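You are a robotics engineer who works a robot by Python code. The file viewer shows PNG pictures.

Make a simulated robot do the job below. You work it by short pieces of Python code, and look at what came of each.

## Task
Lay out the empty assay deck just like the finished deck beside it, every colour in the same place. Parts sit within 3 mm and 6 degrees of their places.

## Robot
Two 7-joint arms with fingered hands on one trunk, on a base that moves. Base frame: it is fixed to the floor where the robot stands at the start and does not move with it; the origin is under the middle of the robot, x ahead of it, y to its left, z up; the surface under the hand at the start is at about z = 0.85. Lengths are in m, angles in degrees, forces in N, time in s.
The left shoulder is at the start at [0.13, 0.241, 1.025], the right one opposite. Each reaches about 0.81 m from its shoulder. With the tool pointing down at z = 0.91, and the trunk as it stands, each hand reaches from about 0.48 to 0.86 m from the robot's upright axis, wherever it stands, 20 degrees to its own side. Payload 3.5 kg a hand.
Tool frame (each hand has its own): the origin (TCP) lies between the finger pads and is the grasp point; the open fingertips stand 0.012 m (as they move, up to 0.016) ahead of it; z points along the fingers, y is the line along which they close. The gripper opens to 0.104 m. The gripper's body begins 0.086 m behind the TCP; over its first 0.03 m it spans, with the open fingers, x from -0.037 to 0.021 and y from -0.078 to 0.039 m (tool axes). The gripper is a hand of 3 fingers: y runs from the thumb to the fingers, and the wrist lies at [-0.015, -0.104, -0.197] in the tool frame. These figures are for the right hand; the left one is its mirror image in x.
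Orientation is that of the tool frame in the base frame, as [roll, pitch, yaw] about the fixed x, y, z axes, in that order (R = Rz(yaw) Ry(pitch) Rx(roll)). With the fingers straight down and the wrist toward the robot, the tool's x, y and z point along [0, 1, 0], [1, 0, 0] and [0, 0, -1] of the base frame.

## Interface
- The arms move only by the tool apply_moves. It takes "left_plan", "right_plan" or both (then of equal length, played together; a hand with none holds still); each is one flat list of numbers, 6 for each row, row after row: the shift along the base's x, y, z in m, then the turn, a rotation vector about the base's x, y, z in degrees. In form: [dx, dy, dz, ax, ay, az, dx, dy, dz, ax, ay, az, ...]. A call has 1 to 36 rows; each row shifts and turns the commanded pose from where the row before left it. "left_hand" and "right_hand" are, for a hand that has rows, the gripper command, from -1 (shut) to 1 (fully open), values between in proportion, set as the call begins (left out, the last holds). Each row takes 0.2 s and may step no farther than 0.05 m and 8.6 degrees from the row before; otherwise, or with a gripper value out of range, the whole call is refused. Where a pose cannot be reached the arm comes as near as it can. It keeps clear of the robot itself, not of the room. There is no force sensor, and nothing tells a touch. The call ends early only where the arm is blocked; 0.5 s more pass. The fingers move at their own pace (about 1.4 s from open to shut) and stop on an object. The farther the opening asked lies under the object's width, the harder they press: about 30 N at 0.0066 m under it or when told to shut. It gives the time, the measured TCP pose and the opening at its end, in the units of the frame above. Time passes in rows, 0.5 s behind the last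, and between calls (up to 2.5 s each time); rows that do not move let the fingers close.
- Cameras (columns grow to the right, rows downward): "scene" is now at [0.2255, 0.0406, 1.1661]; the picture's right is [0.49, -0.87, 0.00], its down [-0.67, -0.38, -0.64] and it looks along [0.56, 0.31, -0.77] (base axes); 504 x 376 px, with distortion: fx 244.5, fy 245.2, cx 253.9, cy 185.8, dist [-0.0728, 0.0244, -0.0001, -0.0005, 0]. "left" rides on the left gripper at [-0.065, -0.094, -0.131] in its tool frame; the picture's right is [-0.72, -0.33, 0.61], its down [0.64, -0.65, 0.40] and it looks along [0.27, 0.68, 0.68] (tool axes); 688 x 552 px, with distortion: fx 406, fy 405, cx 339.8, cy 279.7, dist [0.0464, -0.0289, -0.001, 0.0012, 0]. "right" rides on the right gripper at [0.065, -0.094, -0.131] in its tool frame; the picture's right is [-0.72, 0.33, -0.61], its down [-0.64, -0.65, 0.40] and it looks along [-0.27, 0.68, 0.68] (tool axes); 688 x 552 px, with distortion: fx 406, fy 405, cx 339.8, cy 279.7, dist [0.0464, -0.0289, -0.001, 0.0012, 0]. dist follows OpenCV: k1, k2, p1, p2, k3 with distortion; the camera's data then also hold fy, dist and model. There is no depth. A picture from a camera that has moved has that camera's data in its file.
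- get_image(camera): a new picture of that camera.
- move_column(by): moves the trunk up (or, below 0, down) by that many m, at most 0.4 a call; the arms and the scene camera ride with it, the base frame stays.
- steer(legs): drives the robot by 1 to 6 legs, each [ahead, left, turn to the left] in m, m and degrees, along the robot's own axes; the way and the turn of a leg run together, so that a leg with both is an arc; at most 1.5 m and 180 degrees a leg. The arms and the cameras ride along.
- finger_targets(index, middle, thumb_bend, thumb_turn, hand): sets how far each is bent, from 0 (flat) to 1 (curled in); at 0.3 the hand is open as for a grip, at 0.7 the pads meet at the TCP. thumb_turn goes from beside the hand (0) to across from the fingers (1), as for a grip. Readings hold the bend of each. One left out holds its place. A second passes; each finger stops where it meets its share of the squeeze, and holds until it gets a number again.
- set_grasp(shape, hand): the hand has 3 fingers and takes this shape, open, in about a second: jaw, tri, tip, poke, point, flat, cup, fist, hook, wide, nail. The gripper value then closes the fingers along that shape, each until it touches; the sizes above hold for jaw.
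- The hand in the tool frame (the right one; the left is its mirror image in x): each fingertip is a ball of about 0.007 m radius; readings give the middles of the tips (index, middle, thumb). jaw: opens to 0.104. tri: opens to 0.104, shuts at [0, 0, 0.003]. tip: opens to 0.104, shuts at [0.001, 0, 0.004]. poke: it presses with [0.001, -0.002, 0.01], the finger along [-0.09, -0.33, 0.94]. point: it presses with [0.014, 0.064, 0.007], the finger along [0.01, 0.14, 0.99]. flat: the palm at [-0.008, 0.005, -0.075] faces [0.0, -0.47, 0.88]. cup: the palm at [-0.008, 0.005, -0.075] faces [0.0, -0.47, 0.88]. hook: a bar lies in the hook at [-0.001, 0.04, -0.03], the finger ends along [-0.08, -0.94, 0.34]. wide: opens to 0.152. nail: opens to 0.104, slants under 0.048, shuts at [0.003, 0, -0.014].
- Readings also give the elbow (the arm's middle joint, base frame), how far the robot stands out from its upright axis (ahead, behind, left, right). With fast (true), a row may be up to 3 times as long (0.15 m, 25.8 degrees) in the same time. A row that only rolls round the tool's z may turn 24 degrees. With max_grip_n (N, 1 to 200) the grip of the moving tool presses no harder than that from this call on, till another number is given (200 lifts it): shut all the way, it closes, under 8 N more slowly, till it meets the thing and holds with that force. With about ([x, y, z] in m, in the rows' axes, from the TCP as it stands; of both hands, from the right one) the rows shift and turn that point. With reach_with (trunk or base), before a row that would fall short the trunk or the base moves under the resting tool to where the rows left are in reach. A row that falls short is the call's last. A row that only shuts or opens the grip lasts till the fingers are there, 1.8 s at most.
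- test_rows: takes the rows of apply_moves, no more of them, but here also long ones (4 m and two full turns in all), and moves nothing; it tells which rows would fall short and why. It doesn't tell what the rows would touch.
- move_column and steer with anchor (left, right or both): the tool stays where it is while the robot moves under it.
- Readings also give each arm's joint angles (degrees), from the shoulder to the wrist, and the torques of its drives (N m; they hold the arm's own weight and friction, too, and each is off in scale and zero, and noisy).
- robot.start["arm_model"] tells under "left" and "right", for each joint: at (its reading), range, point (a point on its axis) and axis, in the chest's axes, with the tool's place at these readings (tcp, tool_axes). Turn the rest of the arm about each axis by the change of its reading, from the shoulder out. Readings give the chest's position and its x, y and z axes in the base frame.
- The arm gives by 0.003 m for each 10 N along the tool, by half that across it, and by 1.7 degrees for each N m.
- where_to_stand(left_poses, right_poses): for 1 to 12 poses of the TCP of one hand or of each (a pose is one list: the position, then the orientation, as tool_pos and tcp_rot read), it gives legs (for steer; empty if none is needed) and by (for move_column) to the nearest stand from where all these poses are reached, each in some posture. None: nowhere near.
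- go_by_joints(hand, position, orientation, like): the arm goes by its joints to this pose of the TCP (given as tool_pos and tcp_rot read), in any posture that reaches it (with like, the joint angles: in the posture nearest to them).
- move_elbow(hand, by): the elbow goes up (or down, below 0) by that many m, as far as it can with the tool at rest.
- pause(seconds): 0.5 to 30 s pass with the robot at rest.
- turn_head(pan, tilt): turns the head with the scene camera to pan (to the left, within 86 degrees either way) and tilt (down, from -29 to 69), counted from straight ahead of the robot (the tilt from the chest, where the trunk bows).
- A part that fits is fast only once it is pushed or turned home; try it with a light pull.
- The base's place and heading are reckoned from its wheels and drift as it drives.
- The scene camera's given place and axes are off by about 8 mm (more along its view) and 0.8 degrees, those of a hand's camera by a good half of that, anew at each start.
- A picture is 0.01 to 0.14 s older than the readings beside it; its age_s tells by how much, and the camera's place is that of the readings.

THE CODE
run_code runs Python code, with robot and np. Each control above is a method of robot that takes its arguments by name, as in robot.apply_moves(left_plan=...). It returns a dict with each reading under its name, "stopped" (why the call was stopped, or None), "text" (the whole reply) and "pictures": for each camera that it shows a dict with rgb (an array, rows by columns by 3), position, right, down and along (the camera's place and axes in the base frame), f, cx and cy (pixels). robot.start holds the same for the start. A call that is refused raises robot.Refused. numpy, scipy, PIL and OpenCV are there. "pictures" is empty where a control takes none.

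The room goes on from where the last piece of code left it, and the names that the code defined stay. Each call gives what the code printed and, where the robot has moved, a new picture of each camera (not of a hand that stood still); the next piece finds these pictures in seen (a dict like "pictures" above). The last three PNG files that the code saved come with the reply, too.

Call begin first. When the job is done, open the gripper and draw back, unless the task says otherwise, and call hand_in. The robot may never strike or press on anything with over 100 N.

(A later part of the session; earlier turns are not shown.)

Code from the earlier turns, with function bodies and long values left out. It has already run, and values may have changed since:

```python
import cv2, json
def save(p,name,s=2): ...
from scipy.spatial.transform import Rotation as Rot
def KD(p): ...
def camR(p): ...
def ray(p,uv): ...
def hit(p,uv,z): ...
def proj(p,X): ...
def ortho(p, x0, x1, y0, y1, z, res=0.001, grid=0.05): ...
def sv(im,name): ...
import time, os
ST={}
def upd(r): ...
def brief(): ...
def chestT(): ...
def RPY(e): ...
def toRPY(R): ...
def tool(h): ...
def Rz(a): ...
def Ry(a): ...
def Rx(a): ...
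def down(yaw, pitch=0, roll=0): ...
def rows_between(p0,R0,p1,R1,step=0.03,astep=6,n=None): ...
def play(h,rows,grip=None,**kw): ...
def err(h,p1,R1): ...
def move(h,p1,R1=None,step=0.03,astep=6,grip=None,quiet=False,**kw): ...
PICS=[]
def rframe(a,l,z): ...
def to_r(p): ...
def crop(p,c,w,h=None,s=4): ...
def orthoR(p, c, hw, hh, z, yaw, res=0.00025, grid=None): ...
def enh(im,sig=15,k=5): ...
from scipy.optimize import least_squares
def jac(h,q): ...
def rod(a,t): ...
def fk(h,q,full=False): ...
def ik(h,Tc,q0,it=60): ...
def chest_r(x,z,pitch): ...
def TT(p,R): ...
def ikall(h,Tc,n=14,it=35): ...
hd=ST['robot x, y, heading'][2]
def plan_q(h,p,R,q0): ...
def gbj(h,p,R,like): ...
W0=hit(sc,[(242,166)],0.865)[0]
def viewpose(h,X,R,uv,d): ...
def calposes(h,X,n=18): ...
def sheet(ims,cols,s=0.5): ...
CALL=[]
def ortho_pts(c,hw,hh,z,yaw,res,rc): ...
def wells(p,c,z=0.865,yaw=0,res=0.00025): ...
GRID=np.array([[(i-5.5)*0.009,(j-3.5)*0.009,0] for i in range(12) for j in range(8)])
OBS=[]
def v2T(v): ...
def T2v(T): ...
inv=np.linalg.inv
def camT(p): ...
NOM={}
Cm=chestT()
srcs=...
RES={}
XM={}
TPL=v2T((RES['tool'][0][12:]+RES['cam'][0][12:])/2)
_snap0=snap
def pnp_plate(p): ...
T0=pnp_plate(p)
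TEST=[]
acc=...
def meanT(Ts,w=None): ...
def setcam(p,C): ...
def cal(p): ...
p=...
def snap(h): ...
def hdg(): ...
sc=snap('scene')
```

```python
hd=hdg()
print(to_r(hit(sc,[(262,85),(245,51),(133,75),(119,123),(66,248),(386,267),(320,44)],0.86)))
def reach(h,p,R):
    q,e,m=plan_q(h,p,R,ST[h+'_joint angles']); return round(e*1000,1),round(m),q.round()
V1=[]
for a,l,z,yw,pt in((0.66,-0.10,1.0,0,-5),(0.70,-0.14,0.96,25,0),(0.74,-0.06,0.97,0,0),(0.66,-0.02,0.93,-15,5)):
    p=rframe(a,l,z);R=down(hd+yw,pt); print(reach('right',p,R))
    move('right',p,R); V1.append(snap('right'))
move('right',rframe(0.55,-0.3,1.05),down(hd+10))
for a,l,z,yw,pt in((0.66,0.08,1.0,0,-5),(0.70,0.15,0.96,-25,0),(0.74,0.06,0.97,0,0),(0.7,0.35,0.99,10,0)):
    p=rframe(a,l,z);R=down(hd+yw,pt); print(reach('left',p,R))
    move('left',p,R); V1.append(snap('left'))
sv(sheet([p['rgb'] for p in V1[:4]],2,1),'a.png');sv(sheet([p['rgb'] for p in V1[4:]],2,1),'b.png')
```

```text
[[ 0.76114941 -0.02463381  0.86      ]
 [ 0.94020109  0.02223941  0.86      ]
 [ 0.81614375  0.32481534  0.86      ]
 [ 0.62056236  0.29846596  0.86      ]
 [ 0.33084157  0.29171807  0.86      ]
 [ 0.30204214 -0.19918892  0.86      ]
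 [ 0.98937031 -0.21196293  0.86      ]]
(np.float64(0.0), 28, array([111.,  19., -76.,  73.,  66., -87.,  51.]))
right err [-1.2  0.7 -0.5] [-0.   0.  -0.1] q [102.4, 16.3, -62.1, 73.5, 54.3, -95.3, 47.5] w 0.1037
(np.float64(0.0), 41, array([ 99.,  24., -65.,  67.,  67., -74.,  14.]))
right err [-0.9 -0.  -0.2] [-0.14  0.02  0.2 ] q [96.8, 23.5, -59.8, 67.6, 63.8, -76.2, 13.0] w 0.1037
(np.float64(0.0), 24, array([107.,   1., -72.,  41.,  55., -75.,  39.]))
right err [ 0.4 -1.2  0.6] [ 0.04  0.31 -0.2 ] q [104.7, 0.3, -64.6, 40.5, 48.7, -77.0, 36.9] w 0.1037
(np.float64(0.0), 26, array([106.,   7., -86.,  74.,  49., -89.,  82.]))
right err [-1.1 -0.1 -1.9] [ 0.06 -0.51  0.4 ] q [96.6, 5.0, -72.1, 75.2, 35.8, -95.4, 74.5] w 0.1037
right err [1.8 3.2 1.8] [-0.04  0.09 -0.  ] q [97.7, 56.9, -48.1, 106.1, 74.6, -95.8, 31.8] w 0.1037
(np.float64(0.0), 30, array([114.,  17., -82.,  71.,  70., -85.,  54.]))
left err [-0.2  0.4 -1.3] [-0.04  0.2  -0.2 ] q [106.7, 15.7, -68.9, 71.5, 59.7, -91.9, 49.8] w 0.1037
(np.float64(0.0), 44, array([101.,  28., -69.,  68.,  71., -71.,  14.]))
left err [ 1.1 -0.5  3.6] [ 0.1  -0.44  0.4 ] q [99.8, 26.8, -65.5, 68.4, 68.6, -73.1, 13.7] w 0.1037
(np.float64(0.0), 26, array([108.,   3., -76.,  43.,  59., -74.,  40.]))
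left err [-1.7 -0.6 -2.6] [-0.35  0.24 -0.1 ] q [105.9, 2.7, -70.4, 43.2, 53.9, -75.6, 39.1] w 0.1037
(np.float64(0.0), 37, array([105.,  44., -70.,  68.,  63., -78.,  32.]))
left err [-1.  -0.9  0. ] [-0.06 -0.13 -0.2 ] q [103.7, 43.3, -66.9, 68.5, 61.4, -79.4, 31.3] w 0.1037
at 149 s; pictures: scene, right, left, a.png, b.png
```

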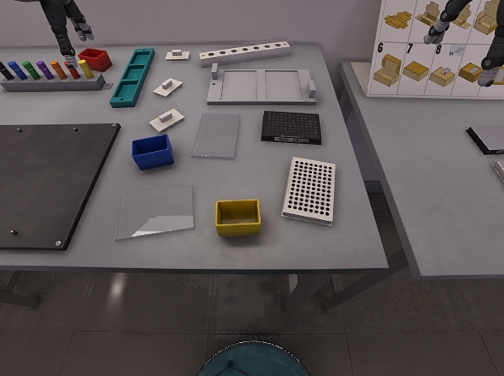

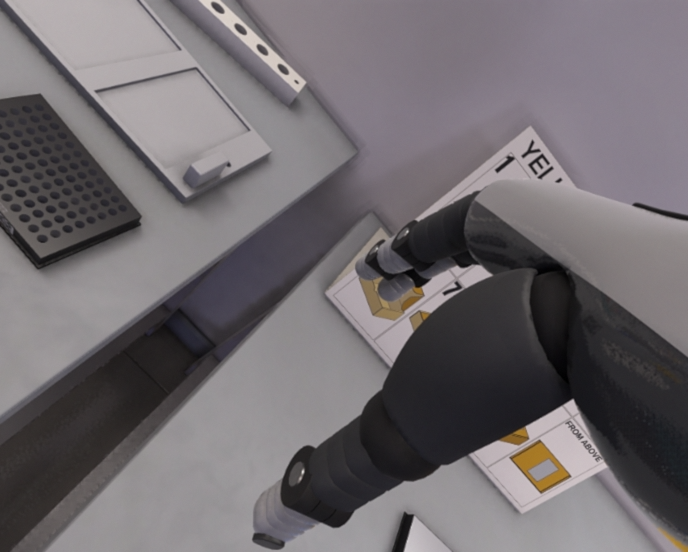

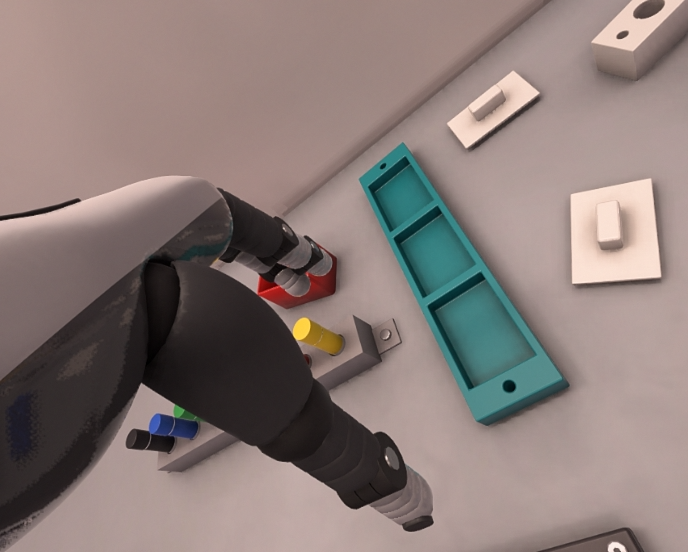

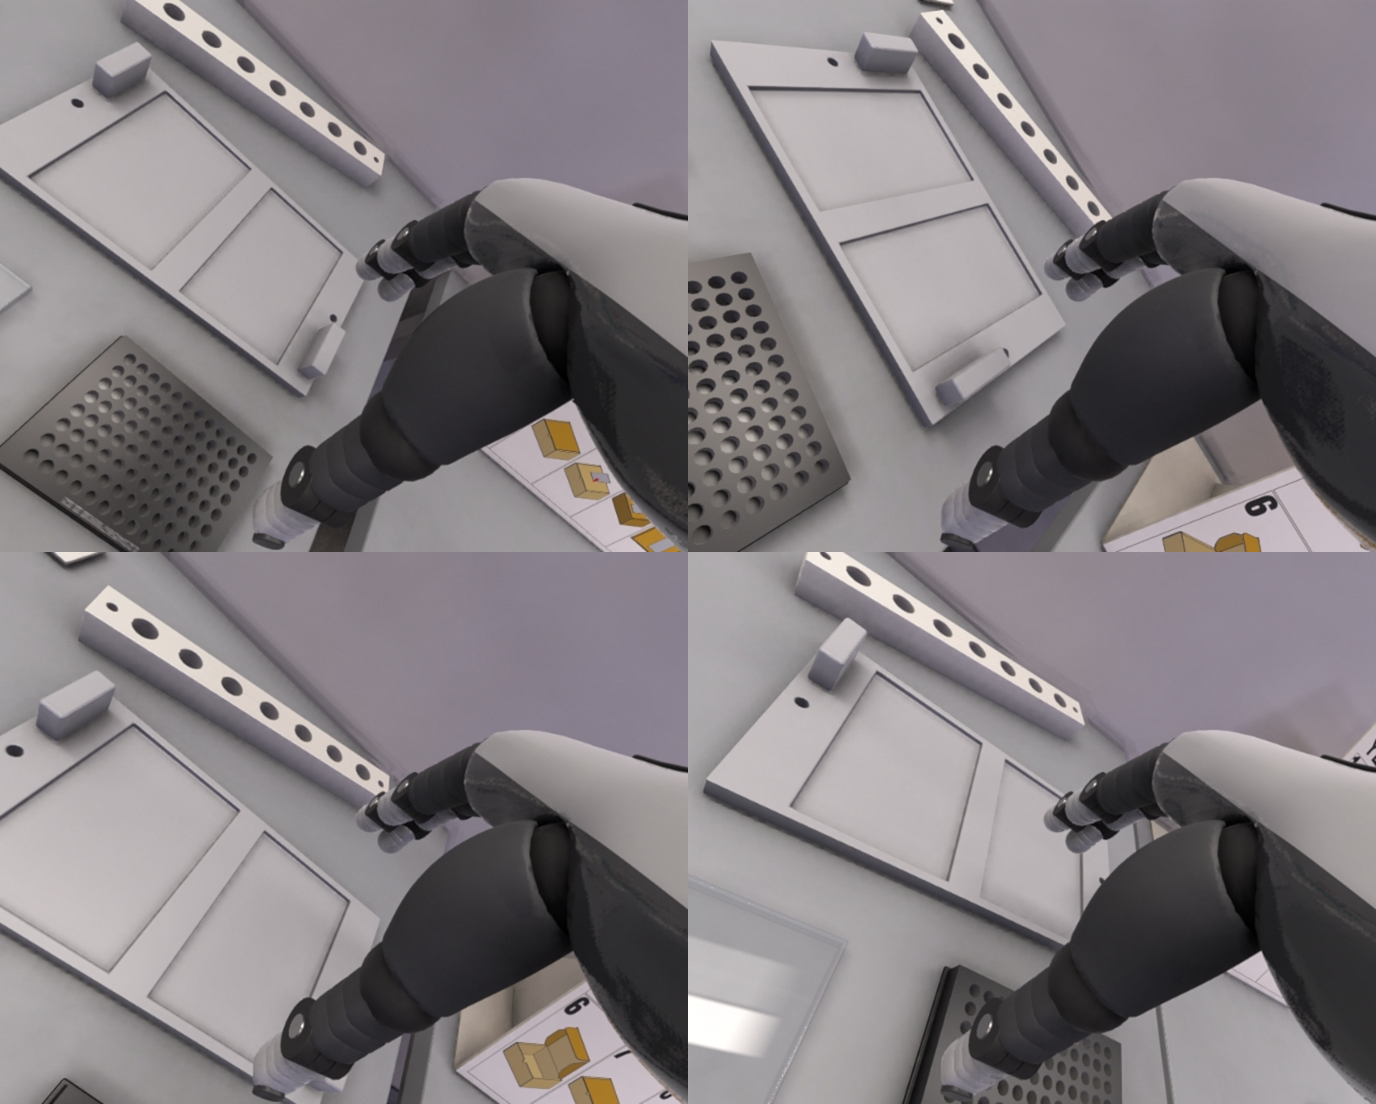

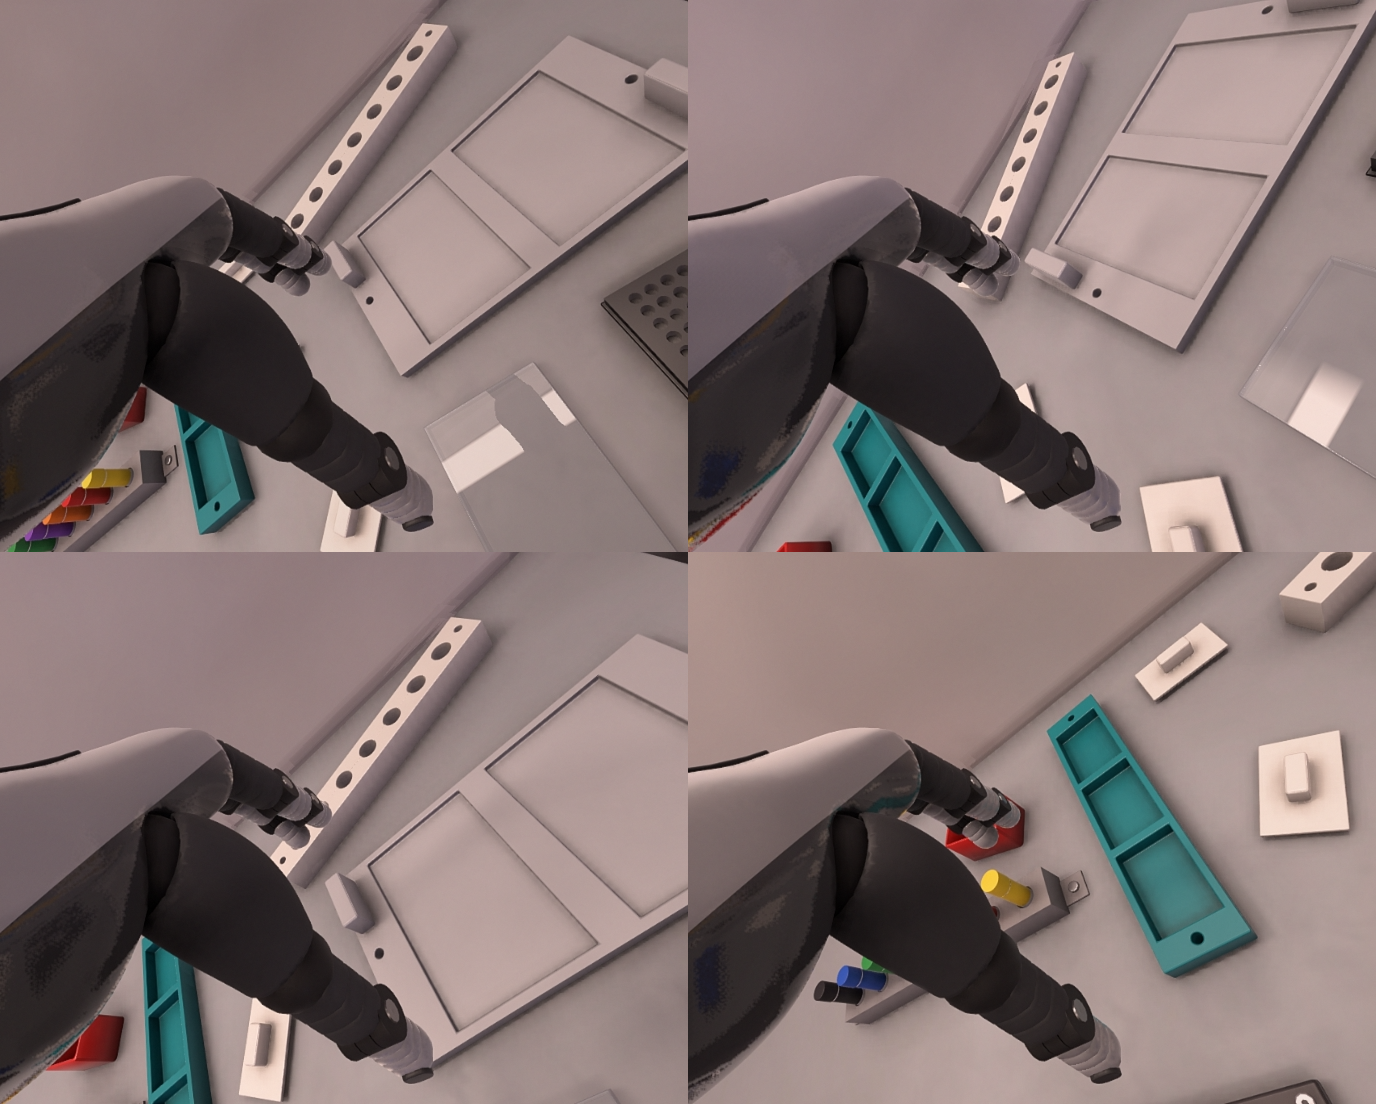

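```python
def tri(obs):
    A=np.zeros((3,3));b=np.zeros(3)
    for p,uv in obs:
        d=ray(p,[uv])[0]; M=np.eye(3)-np.outer(d,d); A+=M; b+=M@p['position']
    X=np.linalg.solve(A,b)
    return X,max(np.linalg.norm(proj(p,X)[0]-uv) for p,uv in obs)
def ptri(n,obs):
    X,e=tri(obs); print(n,to_r(X).round(4),round(e,1)); return X
cL=ptri('cL',[(V1[0],(77,103)),(V1[4],(370,300))]); cR=ptri('cR',[(V1[0],(333,318)),(V1[4],(631,79))])
ptri('nl',[(V1[1],(24,41)),(V1[4],(407,369))]); ptri('fr',[(V1[1],(376,324)),(V1[4],(569,36))])
ptri('pocket',[(V1[0],(29,176)),(V1[4],(429,343))]);ptri('pocket',[(V1[0],(251,169)),(V1[4],(432,170))])
ptri('handle',[(V1[2],(38,159)),(V1[6],(343,364))]);ptri('handle',[(V1[2],(113,130)),(V1[6],(341,320))])
rL=ptri('rL',[(V1[2],(112,55)),(V1[6],(283,308))]); rR=ptri('rR',[(V1[0],(376,159)),(V1[6],(458,77))])
ptri('r hole',[(V1[0],(360,148)),(V1[6],(441,99))]);ptri('r corner',[(V1[0],(385,153)),(V1[6],(451,65))])
tN=ptri('tN',[(V1[7],(509,386)),(V1[4],(216,506))])
print(to_r(hit(V1[7],[(383,166),(360,179),(403,143),(477,415),(564,376),(369,187),(406,154),(467,388),(536,355),(426,305),(485,279)],tN[2])).round(4))
print(np.linalg.norm(cL-cR),np.linalg.norm(rL-rR))
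# hand masks (open jaw)
HM={}
poly=np.array([(250,550),(248,505),(275,478),(285,450),(315,438),(355,412),(380,380),(392,345),(430,305),(470,282),(440,285),(415,296),(395,306),(374,298),(372,284),(354,280),(351,258),(375,236),(410,215),(470,186),(495,175),(540,175),(640,196),(688,200),(688,540),(640,510),(600,465),(570,410),(500,442),(445,470),(400,490),(362,515),(345,532),(315,532),(285,552)])
m=np.zeros((552,688),np.uint8); cv2.fillPoly(m,[poly],1); HM['right']=m
stack=np.array([cv2.GaussianBlur(np.asarray(p['rgb']).astype(np.float32),(0,0),1) for p in CALL]).mean(0)
m=np.zeros((552,688),np.uint8); cv2.fillPoly(m,[np.c_[686-poly[:,0],poly[:,1]-3]],1); HM['left']=cv2.dilate(m,np.ones((5,5)))
def showmask(p):
    im=np.asarray(p['rgb']).astype(np.uint8).copy(); cs,_=cv2.findContours(HM[p['cam']],cv2.RETR_LIST,cv2.CHAIN_APPROX_NONE); cv2.drawContours(im,cs,-1,(0,255,0),1); return im
sv(np.hstack([showmask(V1[2]),showmask(V1[6])]),'a.png')
```

```text
cL [0.762  0.0972 0.8681] 0.4
cR [ 0.7687 -0.1417  0.8601] 0.4
nl [0.6912 0.0984 0.8736] 1.3
fr [ 0.8332 -0.1478  0.8645] 0.2
pocket [0.7025 0.0771 0.8626] 0.2
pocket [ 0.8248 -0.0094  0.8673] 1.2
handle [0.7138 0.0491 0.9965] 16.1
handle [0.9694 0.1675 0.7108] 1.4
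rL [0.8845 0.1401 0.8747] 0.1
rR [ 0.944  -0.0914  0.8808] 1.1
r hole [ 0.9418 -0.0716  0.878 ] 0.7
r corner [ 0.9598 -0.0955  0.883 ] 1.3
tN [0.7012 0.3162 0.8661] 1.1
[[0.9424 0.3291 0.8661]
 [0.9485 0.356  0.8661]
 [0.9516 0.3022 0.8661]
 [0.6926 0.3413 0.8661]
 [0.6935 0.2868 0.8661]
 [0.9296 0.3503 0.8661]
 [0.9354 0.3045 0.8661]
 [0.7099 0.3402 0.8661]
 [0.7106 0.294  0.8661]
 [0.7787 0.3436 0.8661]
 [0.7731 0.2977 0.8661]]
0.23913708473469303 0.23912931108997387
at 149 s; pictures: a.png
```

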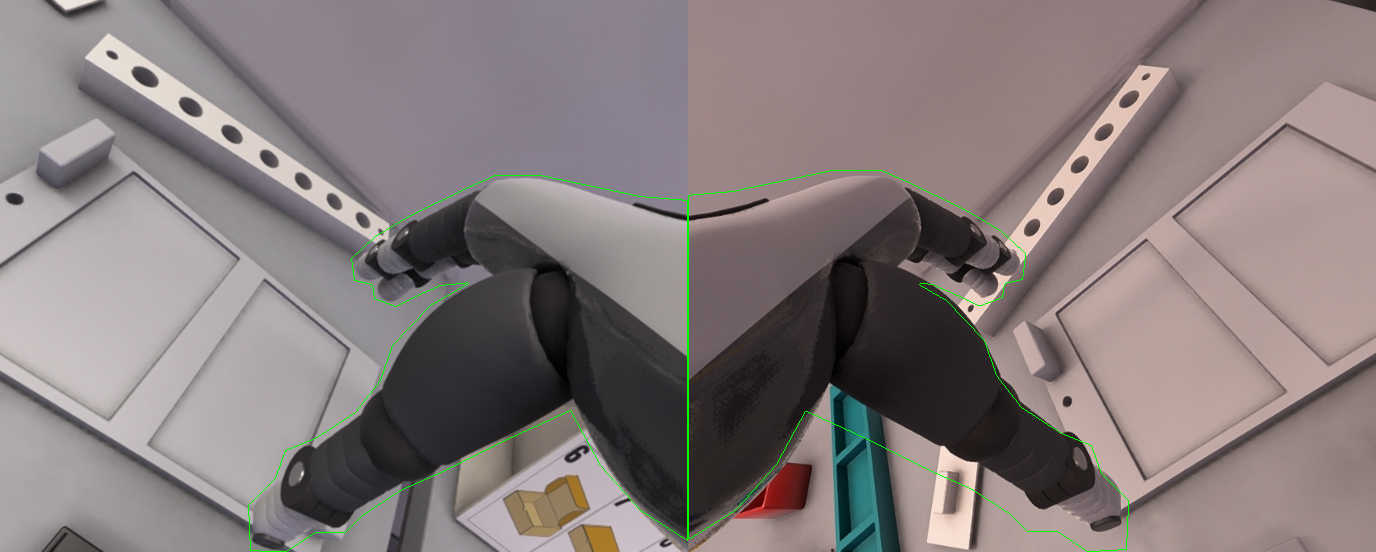

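```python
from scipy.ndimage import map_coordinates
HM['right']=cv2.dilate(HM['right'],np.ones((5,5))); HM['left']=cv2.dilate(HM['left'],np.ones((5,5)))
def rect(cx,cy,a,b,z):
    P=[(cx-a/2,cy-b/2,z),(cx+a/2,cy-b/2,z),(cx+a/2,cy+b/2,z),(cx-a/2,cy+b/2,z)]
    return [(P[i],P[(i+1)%4]) for i in range(4)]
def boxe(cx,cy,a,b,z0,z1,bottom=True,vert=True):
    s=rect(cx,cy,a,b,z1)
    if bottom: s+=rect(cx,cy,a,b,z0)
    if vert: s+=[((x,y,z0),(x,y,z1)) for (x,y,_),_ in rect(cx,cy,a,b,0)]
    return s
def boxo(cx,cy,a,b,z0,z1): return ((cx-a/2,cy-b/2,z0),(cx+a/2,cy+b/2,z1))
# part frames: origin at the bottom middle, x along the long side, mm
def g_carrier(d):
    s=boxe(0,0,d['L'],d['W'],0,d['H']); o=[boxo(0,0,d['L'],d['W'],0,d['H'])]; c=[]
    for k in(1,-1):
        s+=rect(k*d['px'],0,d['pa'],d['pb'],d['H'])
        s+=boxe(k*d['hx'],-k*d['hy'],d['ha'],d['hb'],d['H'],d['hH'],False,False); o.append(boxo(k*d['hx'],-k*d['hy'],d['ha'],d['hb'],0,d['hH']))
        c.append(((k*d['P']/2,0,d['H']),d['r']))
    return dict(segs=s,boxes=o,circ=c)
def g_rack(d):
    c=[((k*d['P']/2,0,d['H']),d['r']) for k in(1,-1)]+[((k*d['p'],0,d['H']),d['R']) for k in range(-3,4)]
    return dict(segs=boxe(0,0,d['L'],d['W'],0,d['H']),boxes=[boxo(0,0,d['L'],d['W'],0,d['H'])],circ=c)
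def g_teal(d):
    s=boxe(0,0,d['L'],d['W'],0,d['H'])
    for k in(-1,0,1): s+=rect(k*d['p'],0,d['pa'],d['pb'],d['H'])
    return dict(segs=s,boxes=[boxo(0,0,d['L'],d['W'],0,d['H'])],circ=[((k*d['P']/2,0,d['H']),d['r']) for k in(1,-1)])
MOD={'carrier':(g_carrier,dict(L=258,W=146,H=13,px=54,pa=88,pb=130,hx=120,hy=38,ha=12,hb=40,hH=38,P=240,r=3.5)),
     'rack':(g_rack,dict(L=260,W=28,H=28,P=240,r=3.5,p=33,R=8.5)),
     'teal':(g_teal,dict(L=258,W=55,H=16,p=76,pa=68,pb=46,P=240,r=3.5))}
def sample(G,counts,cam):
    P=[];Tn=[];ci=0; new=[]
    for A,B in G.get('segs',[]):
        A=np.array(A,float);B=np.array(B,float)
        n=counts[ci] if counts else max(3,int(np.linalg.norm(B-A)/2.5)); ci+=1; new.append(n)
        t=(np.arange(n)+1.0)/(n+1); P.append(A+t[:,None]*(B-A)); Tn.append(np.tile((B-A)/np.linalg.norm(B-A),(n,1)))
    for C,r in G.get('circ',[]):
        n=20; a=np.arange(n)*2*np.pi/n
        P.append(np.array(C)+r*np.c_[np.cos(a),np.sin(a),0*a]); Tn.append(np.c_[-np.sin(a),np.cos(a),0*a])
    for (x,y),r,z0,z1 in G.get('cyl',[]):
        v=cam[:2]-[x,y]; D=np.linalg.norm(v); a0=np.arctan2(v[1],v[0]); da=np.arccos(min(1,r/max(D,1e-6)))
        n=counts[ci] if counts else max(3,int((z1-z0)/1.5)); ci+=1; new.append(n)
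        for a in(a0+da,a0-da):
            zz=z0+(z1-z0)*(np.arange(n)+0.5)/n
            P.append(np.c_[np.full(n,x+r*np.cos(a)),np.full(n,y+r*np.sin(a)),zz]); Tn.append(np.tile([0,0,1.],(n,1)))
    return np.vstack(P),np.vstack(Tn),new
def occluded(P,cam,boxes,sh=0.3):
    occ=np.zeros(len(P),bool); d=cam-P; d[np.abs(d)<1e-9]=1e-9
    for lo,hi in boxes:
        t0=(np.array(lo)+sh-P)/d; t1=(np.array(hi)-sh-P)/d
        tn=np.minimum(t0,t1).max(1); tf=np.maximum(t0,t1).min(1)
        occ|=(tn<tf)&(tf>0)&(tn<1)
    return occ
def app(T,P): return np.asarray(P)@T[:3,:3].T+T[:3,3]
def projC(p,C,X):
    K,D=KD(p); c=(X-C[:3,3])@C[:3,:3]; z=np.maximum(c[:,2],1e-3)
    x=c[:,0]/z; y=c[:,1]/z; r2=np.minimum(x*x+y*y,2.5); k=1+D[0]*r2+D[1]*r2*r2
    return np.c_[K[0,0]*(x*k+2*D[2]*x*y+D[3]*(r2+2*x*x))+K[0,2],K[1,1]*(y*k+D[2]*(r2+2*y*y)+2*D[3]*x*y)+K[1,2]]
def prep(p):
    if 'f32' not in p: p['f32']=cv2.GaussianBlur(np.asarray(p['rgb']).astype(np.float32),(0,0),0.6)
    return p['f32']
def maskof(p): return p['mask'] if 'mask' in p else HM.get(p['cam'])
def visible(p,C,G,T,others=()):
    cam=app(inv(T),C[:3,3])*1000
    P,Tn,cnt=sample(G,None,cam); ok=~occluded(P,cam,G.get('boxes',[]))
    X=app(T,P/1000)
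    for (Go,To) in others: ok&=~occluded(app(inv(To),X)*1000,app(inv(To),C[:3,3])*1000,Go.get('boxes',[]),-0.5)
    uv=projC(p,C,X); t=projC(p,C,app(T,(P+Tn*0.2)/1000))-uv; t/=np.linalg.norm(t,axis=1)[:,None]+1e-12
    H,W=np.asarray(p['rgb']).shape[:2]
    ok&=(uv[:,0]>4)&(uv[:,0]<W-5)&(uv[:,1]>4)&(uv[:,1]<H-5)&((X-C[:3,3])@C[:3,2]>0.02)
    m=maskof(p)
    if m is not None: ok&=m[np.clip(uv[:,1],0,H-1).astype(int),np.clip(uv[:,0],0,W-1).astype(int)]==0
    return ok,uv,t,cnt,cam
def search(p,uv,t,rad,thr=2.5):
    im=prep(p); n=np.c_[-t[:,1],t[:,0]]; s=np.arange(-rad-1,rad+1.01,0.25)
    prof=0
    for o in(-1,0,1):
        pts=uv[:,None]+s[None,:,None]*n[:,None]+o*0.8*t[:,None]
        prof=prof+cv2.remap(im,pts[...,0].astype(np.float32),pts[...,1].astype(np.float32),cv2.INTER_CUBIC,borderMode=cv2.BORDER_REPLICATE)/3
    g=np.sqrt(((prof[:,4:]-prof[:,:-4])**2).mean(2)); ss=s[2:-2]
    pk=np.zeros_like(g,bool); pk[:,1:-1]=(g[:,1:-1]>=g[:,:-2])&(g[:,1:-1]>g[:,2:])
    sc=np.where(pk&(g>thr),np.sqrt(g)*np.exp(-0.5*(ss/(rad*0.7))**2),0); j=sc.argmax(1); i=np.arange(len(uv)); good=sc[i,j]>0
    j=np.clip(j,1,g.shape[1]-2); a,b,c=g[i,j-1],g[i,j],g[i,j+1]; off=ss[j]+0.25*np.clip(0.5*(a-c)/np.minimum(a-2*b+c,-1e-9),-1,1)
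    return uv+n*off[:,None],n,good,np.minimum(1,np.sqrt(b/12))
def pert(T,v):
    return TT(T[:3,3]+v[:3]/1000,Rot.from_rotvec(np.radians(v[3:6])).as_matrix()@T[:3,:3])
def fit(name,pics,T,free='xyw',dims=(),rads=(8,5,3,2),camadj=False,others=(),verbose=True,prior=None,thr=2.5):
    gf,d=MOD[name]; d=dict(d); idx=['xyzabw'.index(c) for c in free]; T=T.copy()
    Cs=[camT(p) for p in pics]; ca=np.zeros((len(pics),6)); sg=np.r_[[0.45]*3,[0.07]*3]; tot=np.zeros(6)
    for rad in rads:
        M=[]
        for k,p in enumerate(pics):
            ok,uv,t,cnt,cam=visible(p,pert(Cs[k],ca[k]),gf(d),T,others); ii=np.where(ok)[0]
            if len(ii)==0: M.append(None); continue
            f,n,good,w=search(p,uv[ii],t[ii],rad,thr); M.append((ii[good],f[good],n[good],w[good],cnt,cam))
        def rk(k,T_,d_,c_,P=None):
            ii,f,n,w,cnt,cam=M[k]
            if P is None: P=sample(gf(d_),cnt,cam)[0][ii]
            return ((projC(pics[k],pert(Cs[k],c_),app(T_,P/1000))-f)*n).sum(1)
        ks=[k for k in range(len(pics)) if M[k] is not None and len(M[k][0])>3]
        npar=len(idx)+len(dims)+(6*len(pics) if camadj else 0)
        for it in range(4):
            A=np.eye(npar)*1e-6; b=np.zeros(npar); allr=[]
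            for k in ks:
                P=sample(gf(d),M[k][4],M[k][5])[0][M[k][0]]
                r0=rk(k,T,d,ca[k],P); J=np.zeros((len(r0),npar))
                for j,i in enumerate(idx):
                    v=np.zeros(6);v[i]=0.01; J[:,j]=(rk(k,pert(T,v),d,ca[k],P)-r0)/0.01
                for j,nm in enumerate(dims):
                    d2=dict(d);d2[nm]+=0.01; J[:,len(idx)+j]=(rk(k,T,d2,ca[k])-r0)/0.01
                if camadj:
                    for j in range(6):
                        v=ca[k].copy();v[j]+=0.01; J[:,len(idx)+len(dims)+6*k+j]=(rk(k,T,d,v,P)-r0)/0.01
                w=M[k][3]/(1+(r0/(0.25*rad))**2)/1.5**2
                A+=J.T@(J*w[:,None]); b+=J.T@(w*r0); allr.append(r0)
            if camadj:
                o=len(idx)+len(dims); wi=np.tile(1/sg**2,len(pics)); A[o:,o:]+=np.diag(wi); b[o:]+=wi*ca.ravel()
            if prior:
                for j,i in enumerate(idx):
                    c='xyzabw'[i]
                    if c in prior: A[j,j]+=1/prior[c]**2; b[j]+=tot[i]/prior[c]**2
            dx=-np.linalg.solve(A,b); v=np.zeros(6); v[idx]=dx[:len(idx)]; T=pert(T,v); tot+=v
            for j,nm in enumerate(dims): d[nm]+=dx[len(idx)+j]
            if camadj: ca+=dx[len(idx)+len(dims):].reshape(-1,6)
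    r=np.concatenate(allr); sd=np.sqrt(np.diag(inv(A)))
    if verbose:
        print(name,'n',len(r),'med|r| %.2f in<0.7 %.2f'%(np.median(np.abs(r)),(np.abs(r)<0.7).mean()),'pos(r)',to_r(T[:3,3]).round(4),'rpy(r)',toRPY(Rz(-hdg())@T[:3,:3]).round(2),'sd',sd[:len(idx)].round(2))
        if dims: print('   ',{k:round(float(d[k]),2) for k in dims},sd[len(idx):len(idx)+len(dims)].round(2))
    fit.d=d; fit.ca=ca; fit.q=(len(r),np.median(np.abs(r)),(np.abs(r)<0.7).mean())
    return T
def overlay(p,items,s=2,box=None,pad=25,ca=None):
    im=np.asarray(p['rgb']).astype(np.uint8); C=camT(p) if ca is None else pert(camT(p),ca); pts=[]
    for it in items:
        name,T=it[:2]; gf,d=MOD[name]; ok,uv,t,_,_=visible(p,C,gf(it[2] if len(it)>2 else d),T); pts.append(uv[ok])
    im=cv2.resize(im,None,fx=s,fy=s,interpolation=cv2.INTER_CUBIC)
    for k,P in enumerate(pts):
        for u,v in P: cv2.circle(im,(int(((u+.5)*s-.5)*16),int(((v+.5)*s-.5)*16)),12,[(255,0,0),(0,255,0),(255,255,0),(0,255,255),(255,0,255)][k%5],-1,cv2.LINE_AA,4)
    if box is not None: im=im[int(box[1]*s):int(box[3]*s),int(box[0]*s):int(box[2]*s)]
    return im
ZT=0.8487
def flat(p,yaw,z=None): return TT([p[0],p[1],ZT if z is None else z],Rz(yaw))
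def yawof(v): return np.degrees(np.arctan2(v[1],v[0]))
Tc=flat((cL+cR)/2,yawof(cL-cR)); Tr=flat((rL+rR)/2,yawof(rL-rR)); Tt=flat(rframe(0.822,0.3226,0),hd+3.1)
sv(sheet([overlay(p,[('carrier',Tc),('rack',Tr),('teal',Tt)],1) for p in (V1[0],V1[1],V1[4],V1[7])],2,1),'a.png')
```

```text
at 149 s; pictures: a.png
```

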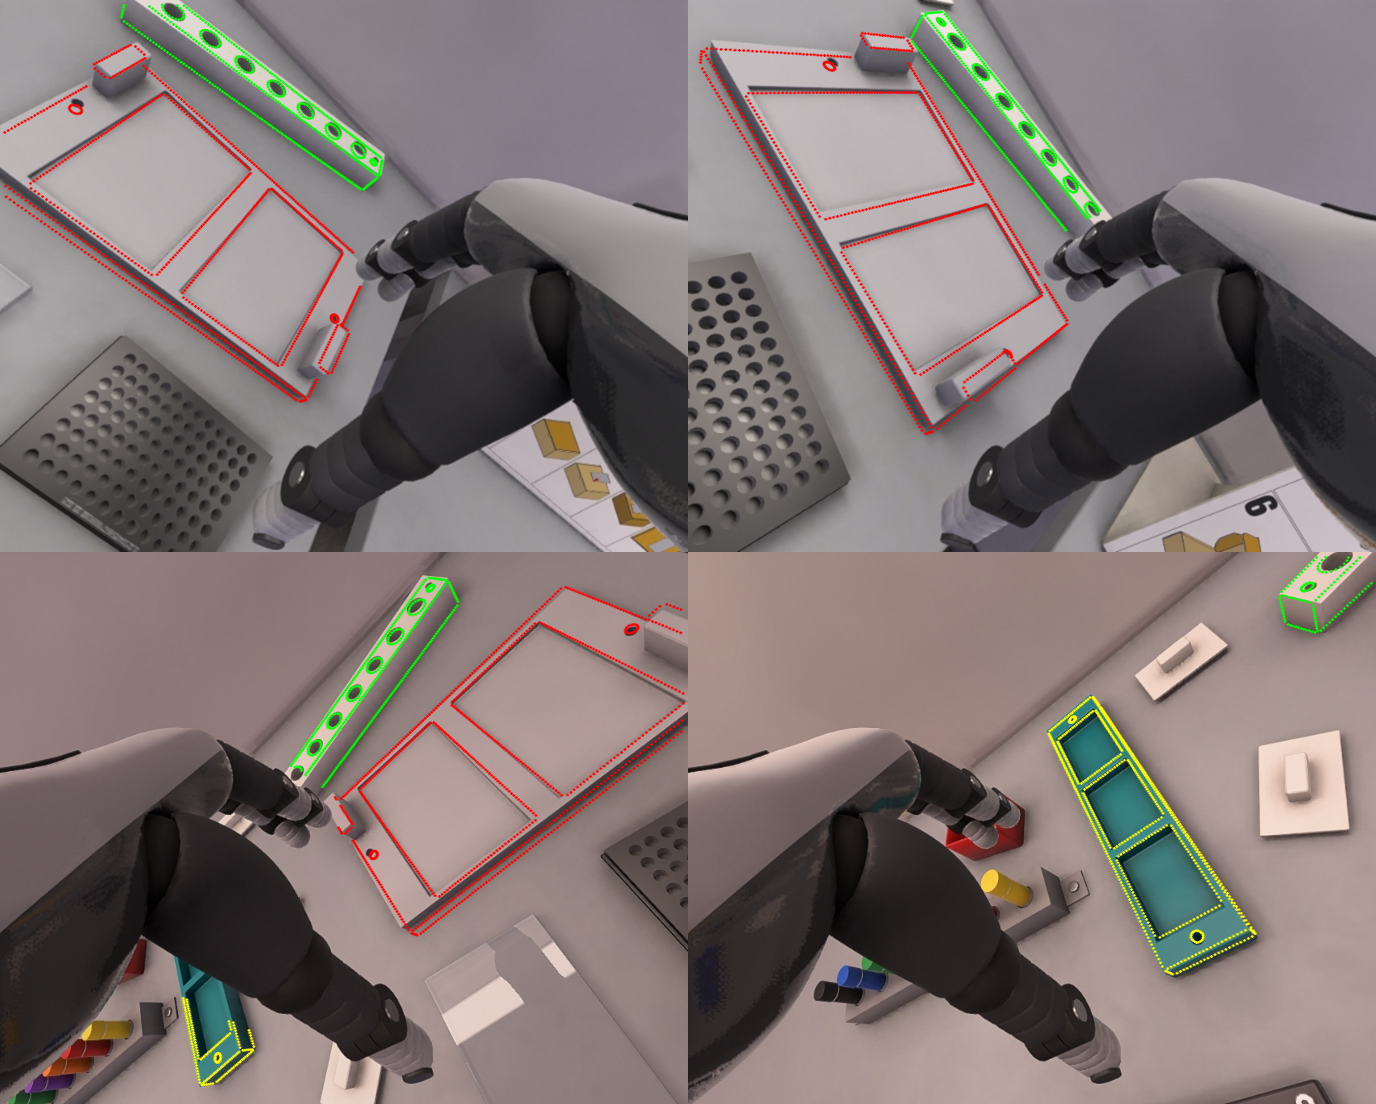

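```python
t=time.time()
MOD['carrier'][1].update(L=260,W=142,H=12,hH=37,hx=119,hy=37)
Tc=flat((cL+cR)/2,yawof(cL-cR),0.851)
Tc=fit('carrier',V1[:7],Tc,'xyzw',rads=(10,8,6))
Tc=fit('carrier',V1[:7],Tc,'xyzw',dims=list(MOD['carrier'][1]),rads=(6,4,3,2),camadj=True); MOD['carrier'][1].update(fit.d); cac=fit.ca
print(fit.ca.round(2))
MOD['rack'][1].update(H=25,W=26,R=7.5)
Tr=flat((rL+rR)/2,yawof(rL-rR),0.852)
Tr=fit('rack',V1,Tr,'xyzw',rads=(8,6))
Tr=fit('rack',V1,Tr,'xyzw',dims=list(MOD['rack'][1]),rads=(5,4,3,2),camadj=True); MOD['rack'][1].update(fit.d)
Tt=fit('teal',V1[4:],Tt,'xyzw',dims=list(MOD['teal'][1]),rads=(5,4,3,2),camadj=True); MOD['teal'][1].update(fit.d)
print(time.time()-t)
sv(sheet([overlay(p,[('carrier',Tc),('rack',Tr),('teal',Tt)],1) for p in (V1[0],V1[1],V1[4],V1[7])],2,1),'a.png')
sv(overlay(V1[2],[('carrier',Tc),('rack',Tr)],3,box=(0,0,450,450),ca=cac[2]),'b.png')
```

```text
carrier n 5131 med|r| 0.66 in<0.7 0.52 pos(r) [ 0.7666 -0.02    0.8498] rpy(r) [ 0.    0.   90.15] sd [0.03 0.03 0.05 0.02]
carrier n 5151 med|r| 0.13 in<0.7 0.94 pos(r) [ 0.7673 -0.0202  0.8461] rpy(r) [ 0.    0.   90.18] sd [0.47 0.21 0.67 0.03]
    {'L': 260.97, 'W': 141.09, 'H': 14.9, 'px': 54.78, 'pa': 88.14, 'pb': 130.51, 'hx': 119.68, 'hy': 38.89, 'ha': 13.03, 'hb': 41.27, 'hH': 38.46, 'P': 241.48, 'r': 3.52} [0.64 0.35 0.16 0.13 0.22 0.33 0.3  0.19 0.14 0.31 0.24 0.62 0.08]
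[[ 0.07  0.06 -0.47  0.01  0.02 -0.02]
 [ 0.43 -0.25 -0.56 -0.07 -0.   -0.08]
 [-0.07  0.1   0.12  0.01 -0.02  0.04]
 [-0.08  0.21  0.36  0.01 -0.04  0.02]
 [-0.2   0.21  0.4   0.01 -0.    0.  ]
 [ 0.09 -0.24 -0.18  0.02  0.03 -0.01]
 [-0.22 -0.08  0.33 -0.03 -0.02  0.04]]
rack n 3262 med|r| 1.42 in<0.7 0.27 pos(r) [0.9122 0.023  0.853 ] rpy(r) [  0.     0.   105.29] sd [0.15 0.07 0.11 0.05]
rack n 3290 med|r| 0.10 in<0.7 0.96 pos(r) [0.9155 0.0235 0.8525] rpy(r) [  0.     0.   106.09] sd [0.71 0.26 0.59 0.06]
    {'L': 260.75, 'W': 33.77, 'H': 24.6, 'P': 241.2, 'r': 3.32, 'p': 32.9, 'R': 8.39} [0.61 0.14 0.13 0.62 0.12 0.08 0.06]
teal n 1414 med|r| 0.15 in<0.7 0.93 pos(r) [0.8221 0.3227 0.8494] rpy(r) [0.   0.   3.07] sd [0.67 0.79 0.86 0.07]
    {'L': 261.49, 'W': 55.6, 'H': 17.03, 'p': 77.24, 'pa': 69.98, 'pb': 45.86, 'P': 242.11, 'r': 3.65} [1.   0.22 0.24 0.32 0.35 0.22 1.02 0.17]
11.390075445175171
at 149 s; pictures: a.png, b.png
```

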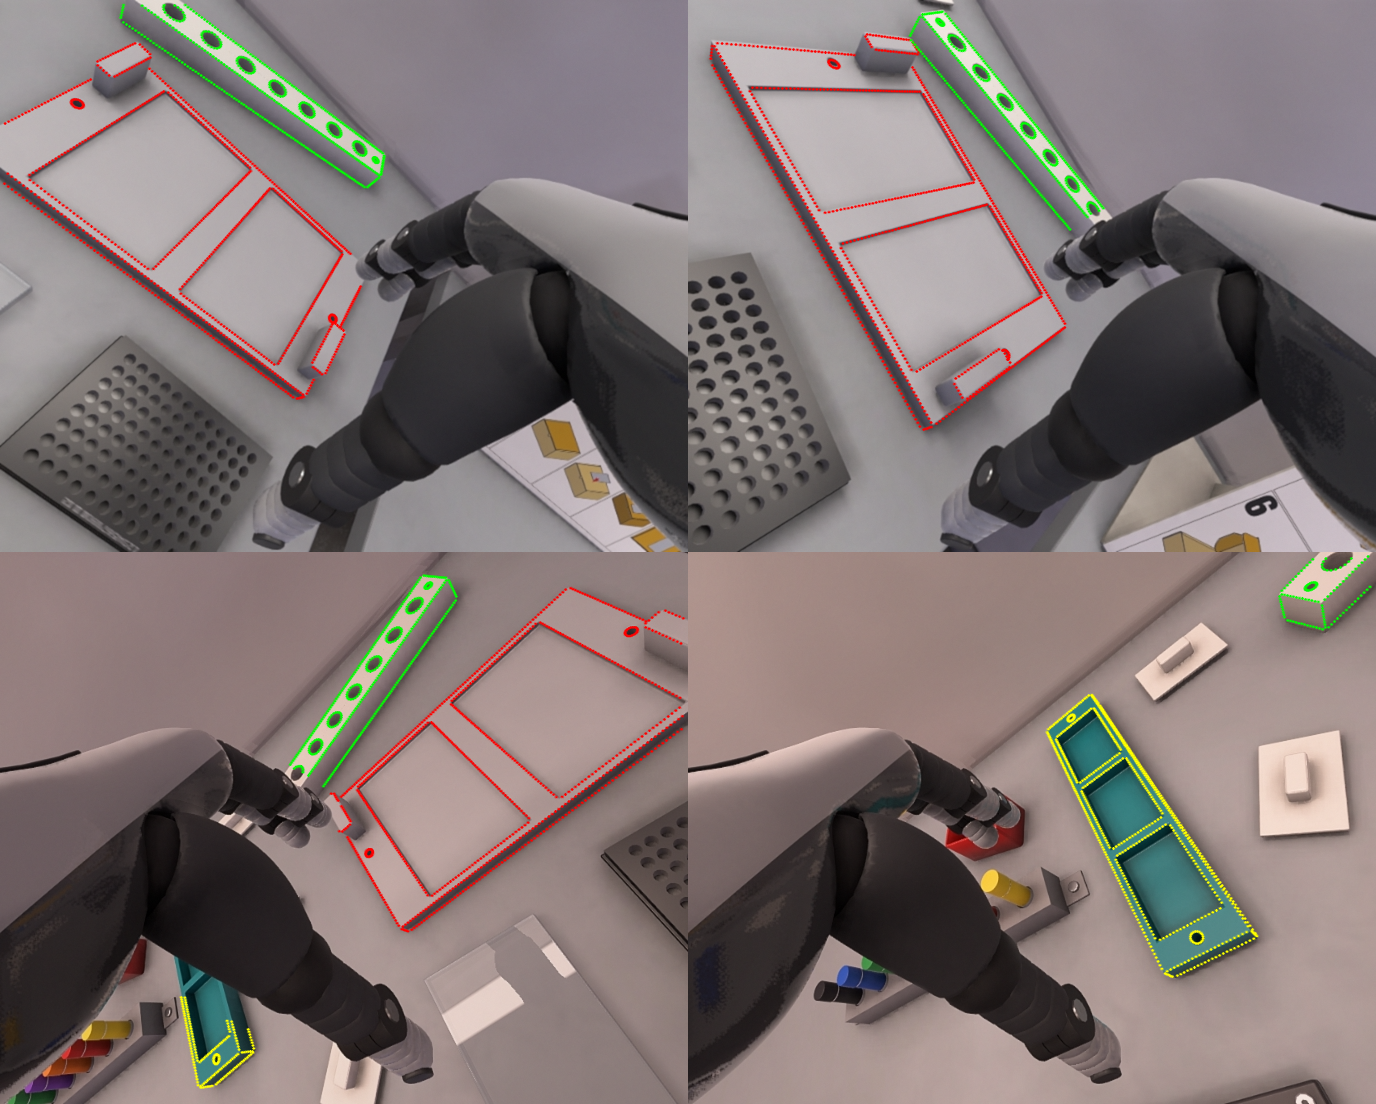

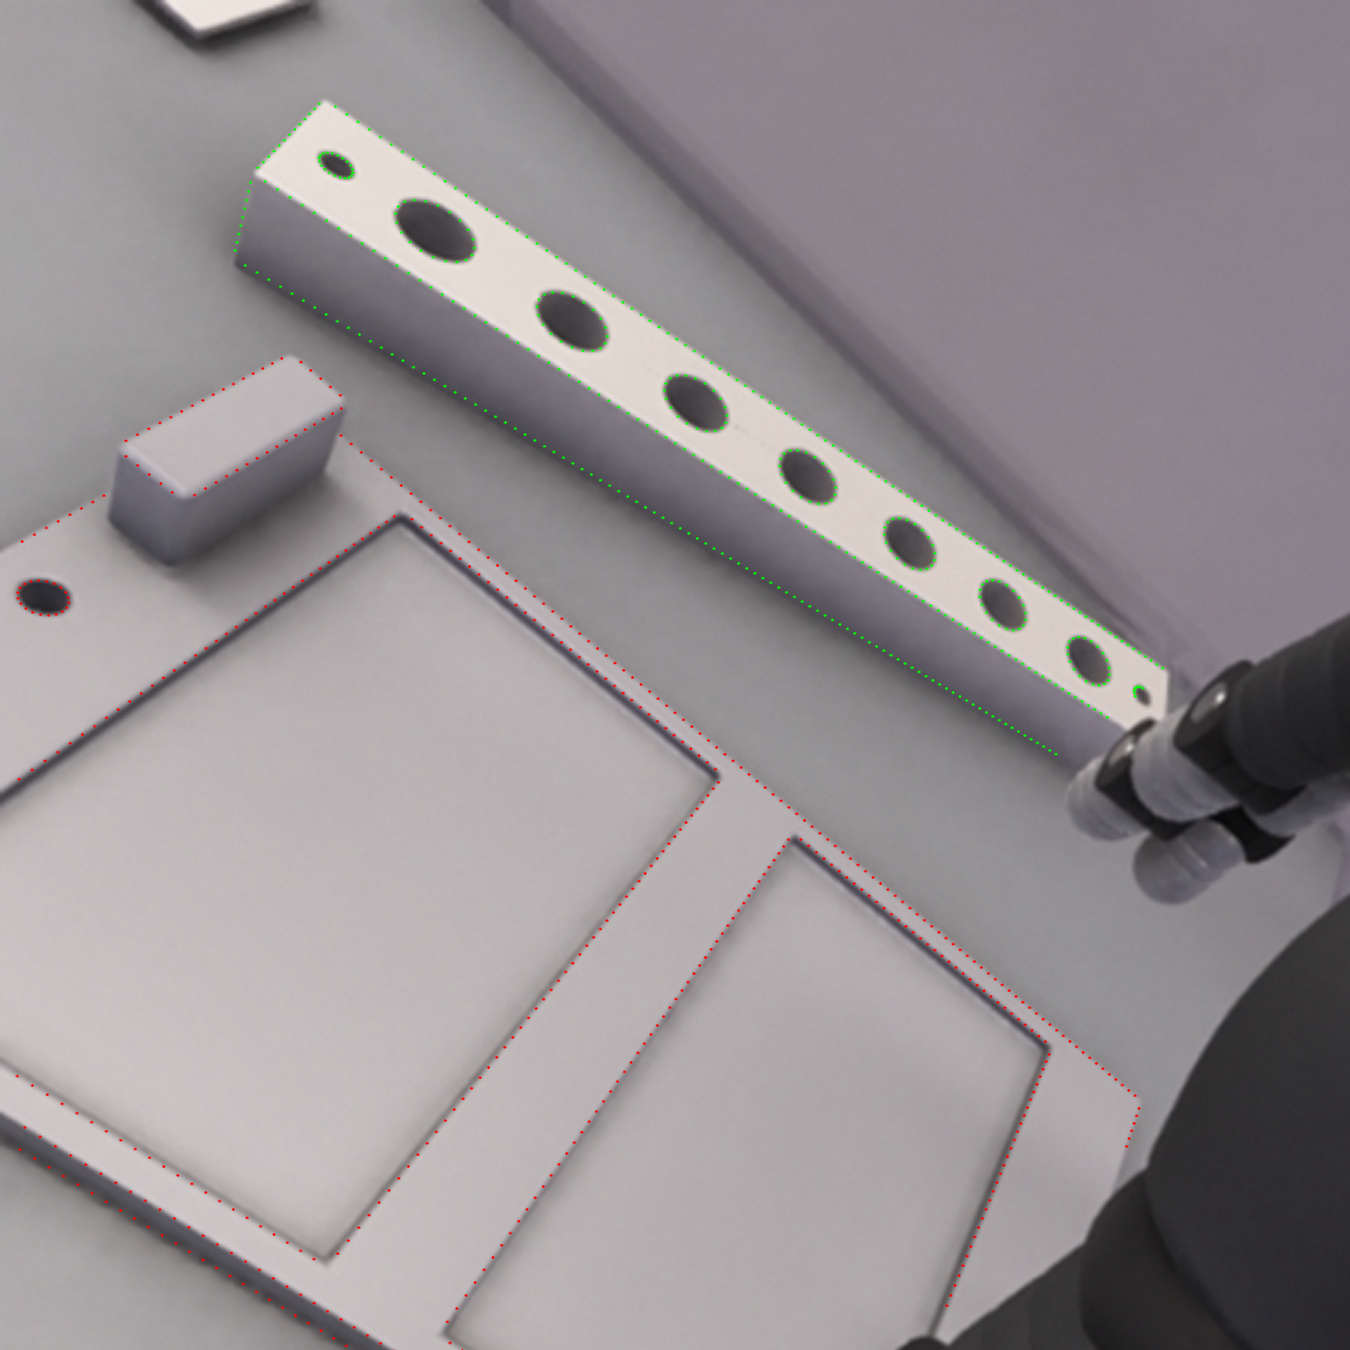

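```python
def tips_overlay(p,tips,s=4):
    im=cv2.resize(np.asarray(p['rgb']).astype(np.uint8),None,fx=s,fy=s,interpolation=cv2.INTER_CUBIC)
    for t in tips:
        X=app(p['T'],np.array(t)); v=X-p['position']; D=np.linalg.norm(v); v/=D
        a=np.cross(v,[0,0,1.]);a/=np.linalg.norm(a);b=np.cross(v,a); an=np.linspace(0,6.283,40)
        for u,w in proj(p,X+0.007*(np.cos(an)[:,None]*a+np.sin(an)[:,None]*b)): cv2.circle(im,(int((u+.5)*s),int((w+.5)*s)),1,(0,255,0),-1)
    return im
a=tips_overlay(V1[2],ST['right_fingertips']); b=tips_overlay(V1[6],ST['left_fingertips'])
sv(np.vstack([np.hstack([a[880:1280,1360:1860],a[1800:2200,940:1440]]),np.hstack([b[880:1280,900:1400],b[1780:2180,1320:1820]])]),'a.png')
print(ST['right_fingertips'],ST['left_fingertips'])
sv(np.vstack([orthoR(V1[k],rframe(0.95,0.05,0),0.3,0.12,0.85,hd,0.0005,0.02) for k in (0,6)]),'b.png')
```

```text
[[0.006, 0.0581, 0.0029], [-0.0114, 0.059, 0.0045], [0.0, -0.059, 0.0028]] [[-0.0062, 0.0585, 0.0035], [0.0108, 0.0591, 0.0043], [-0.0003, -0.0589, 0.002]]
at 149 s; pictures: a.png, b.png
```

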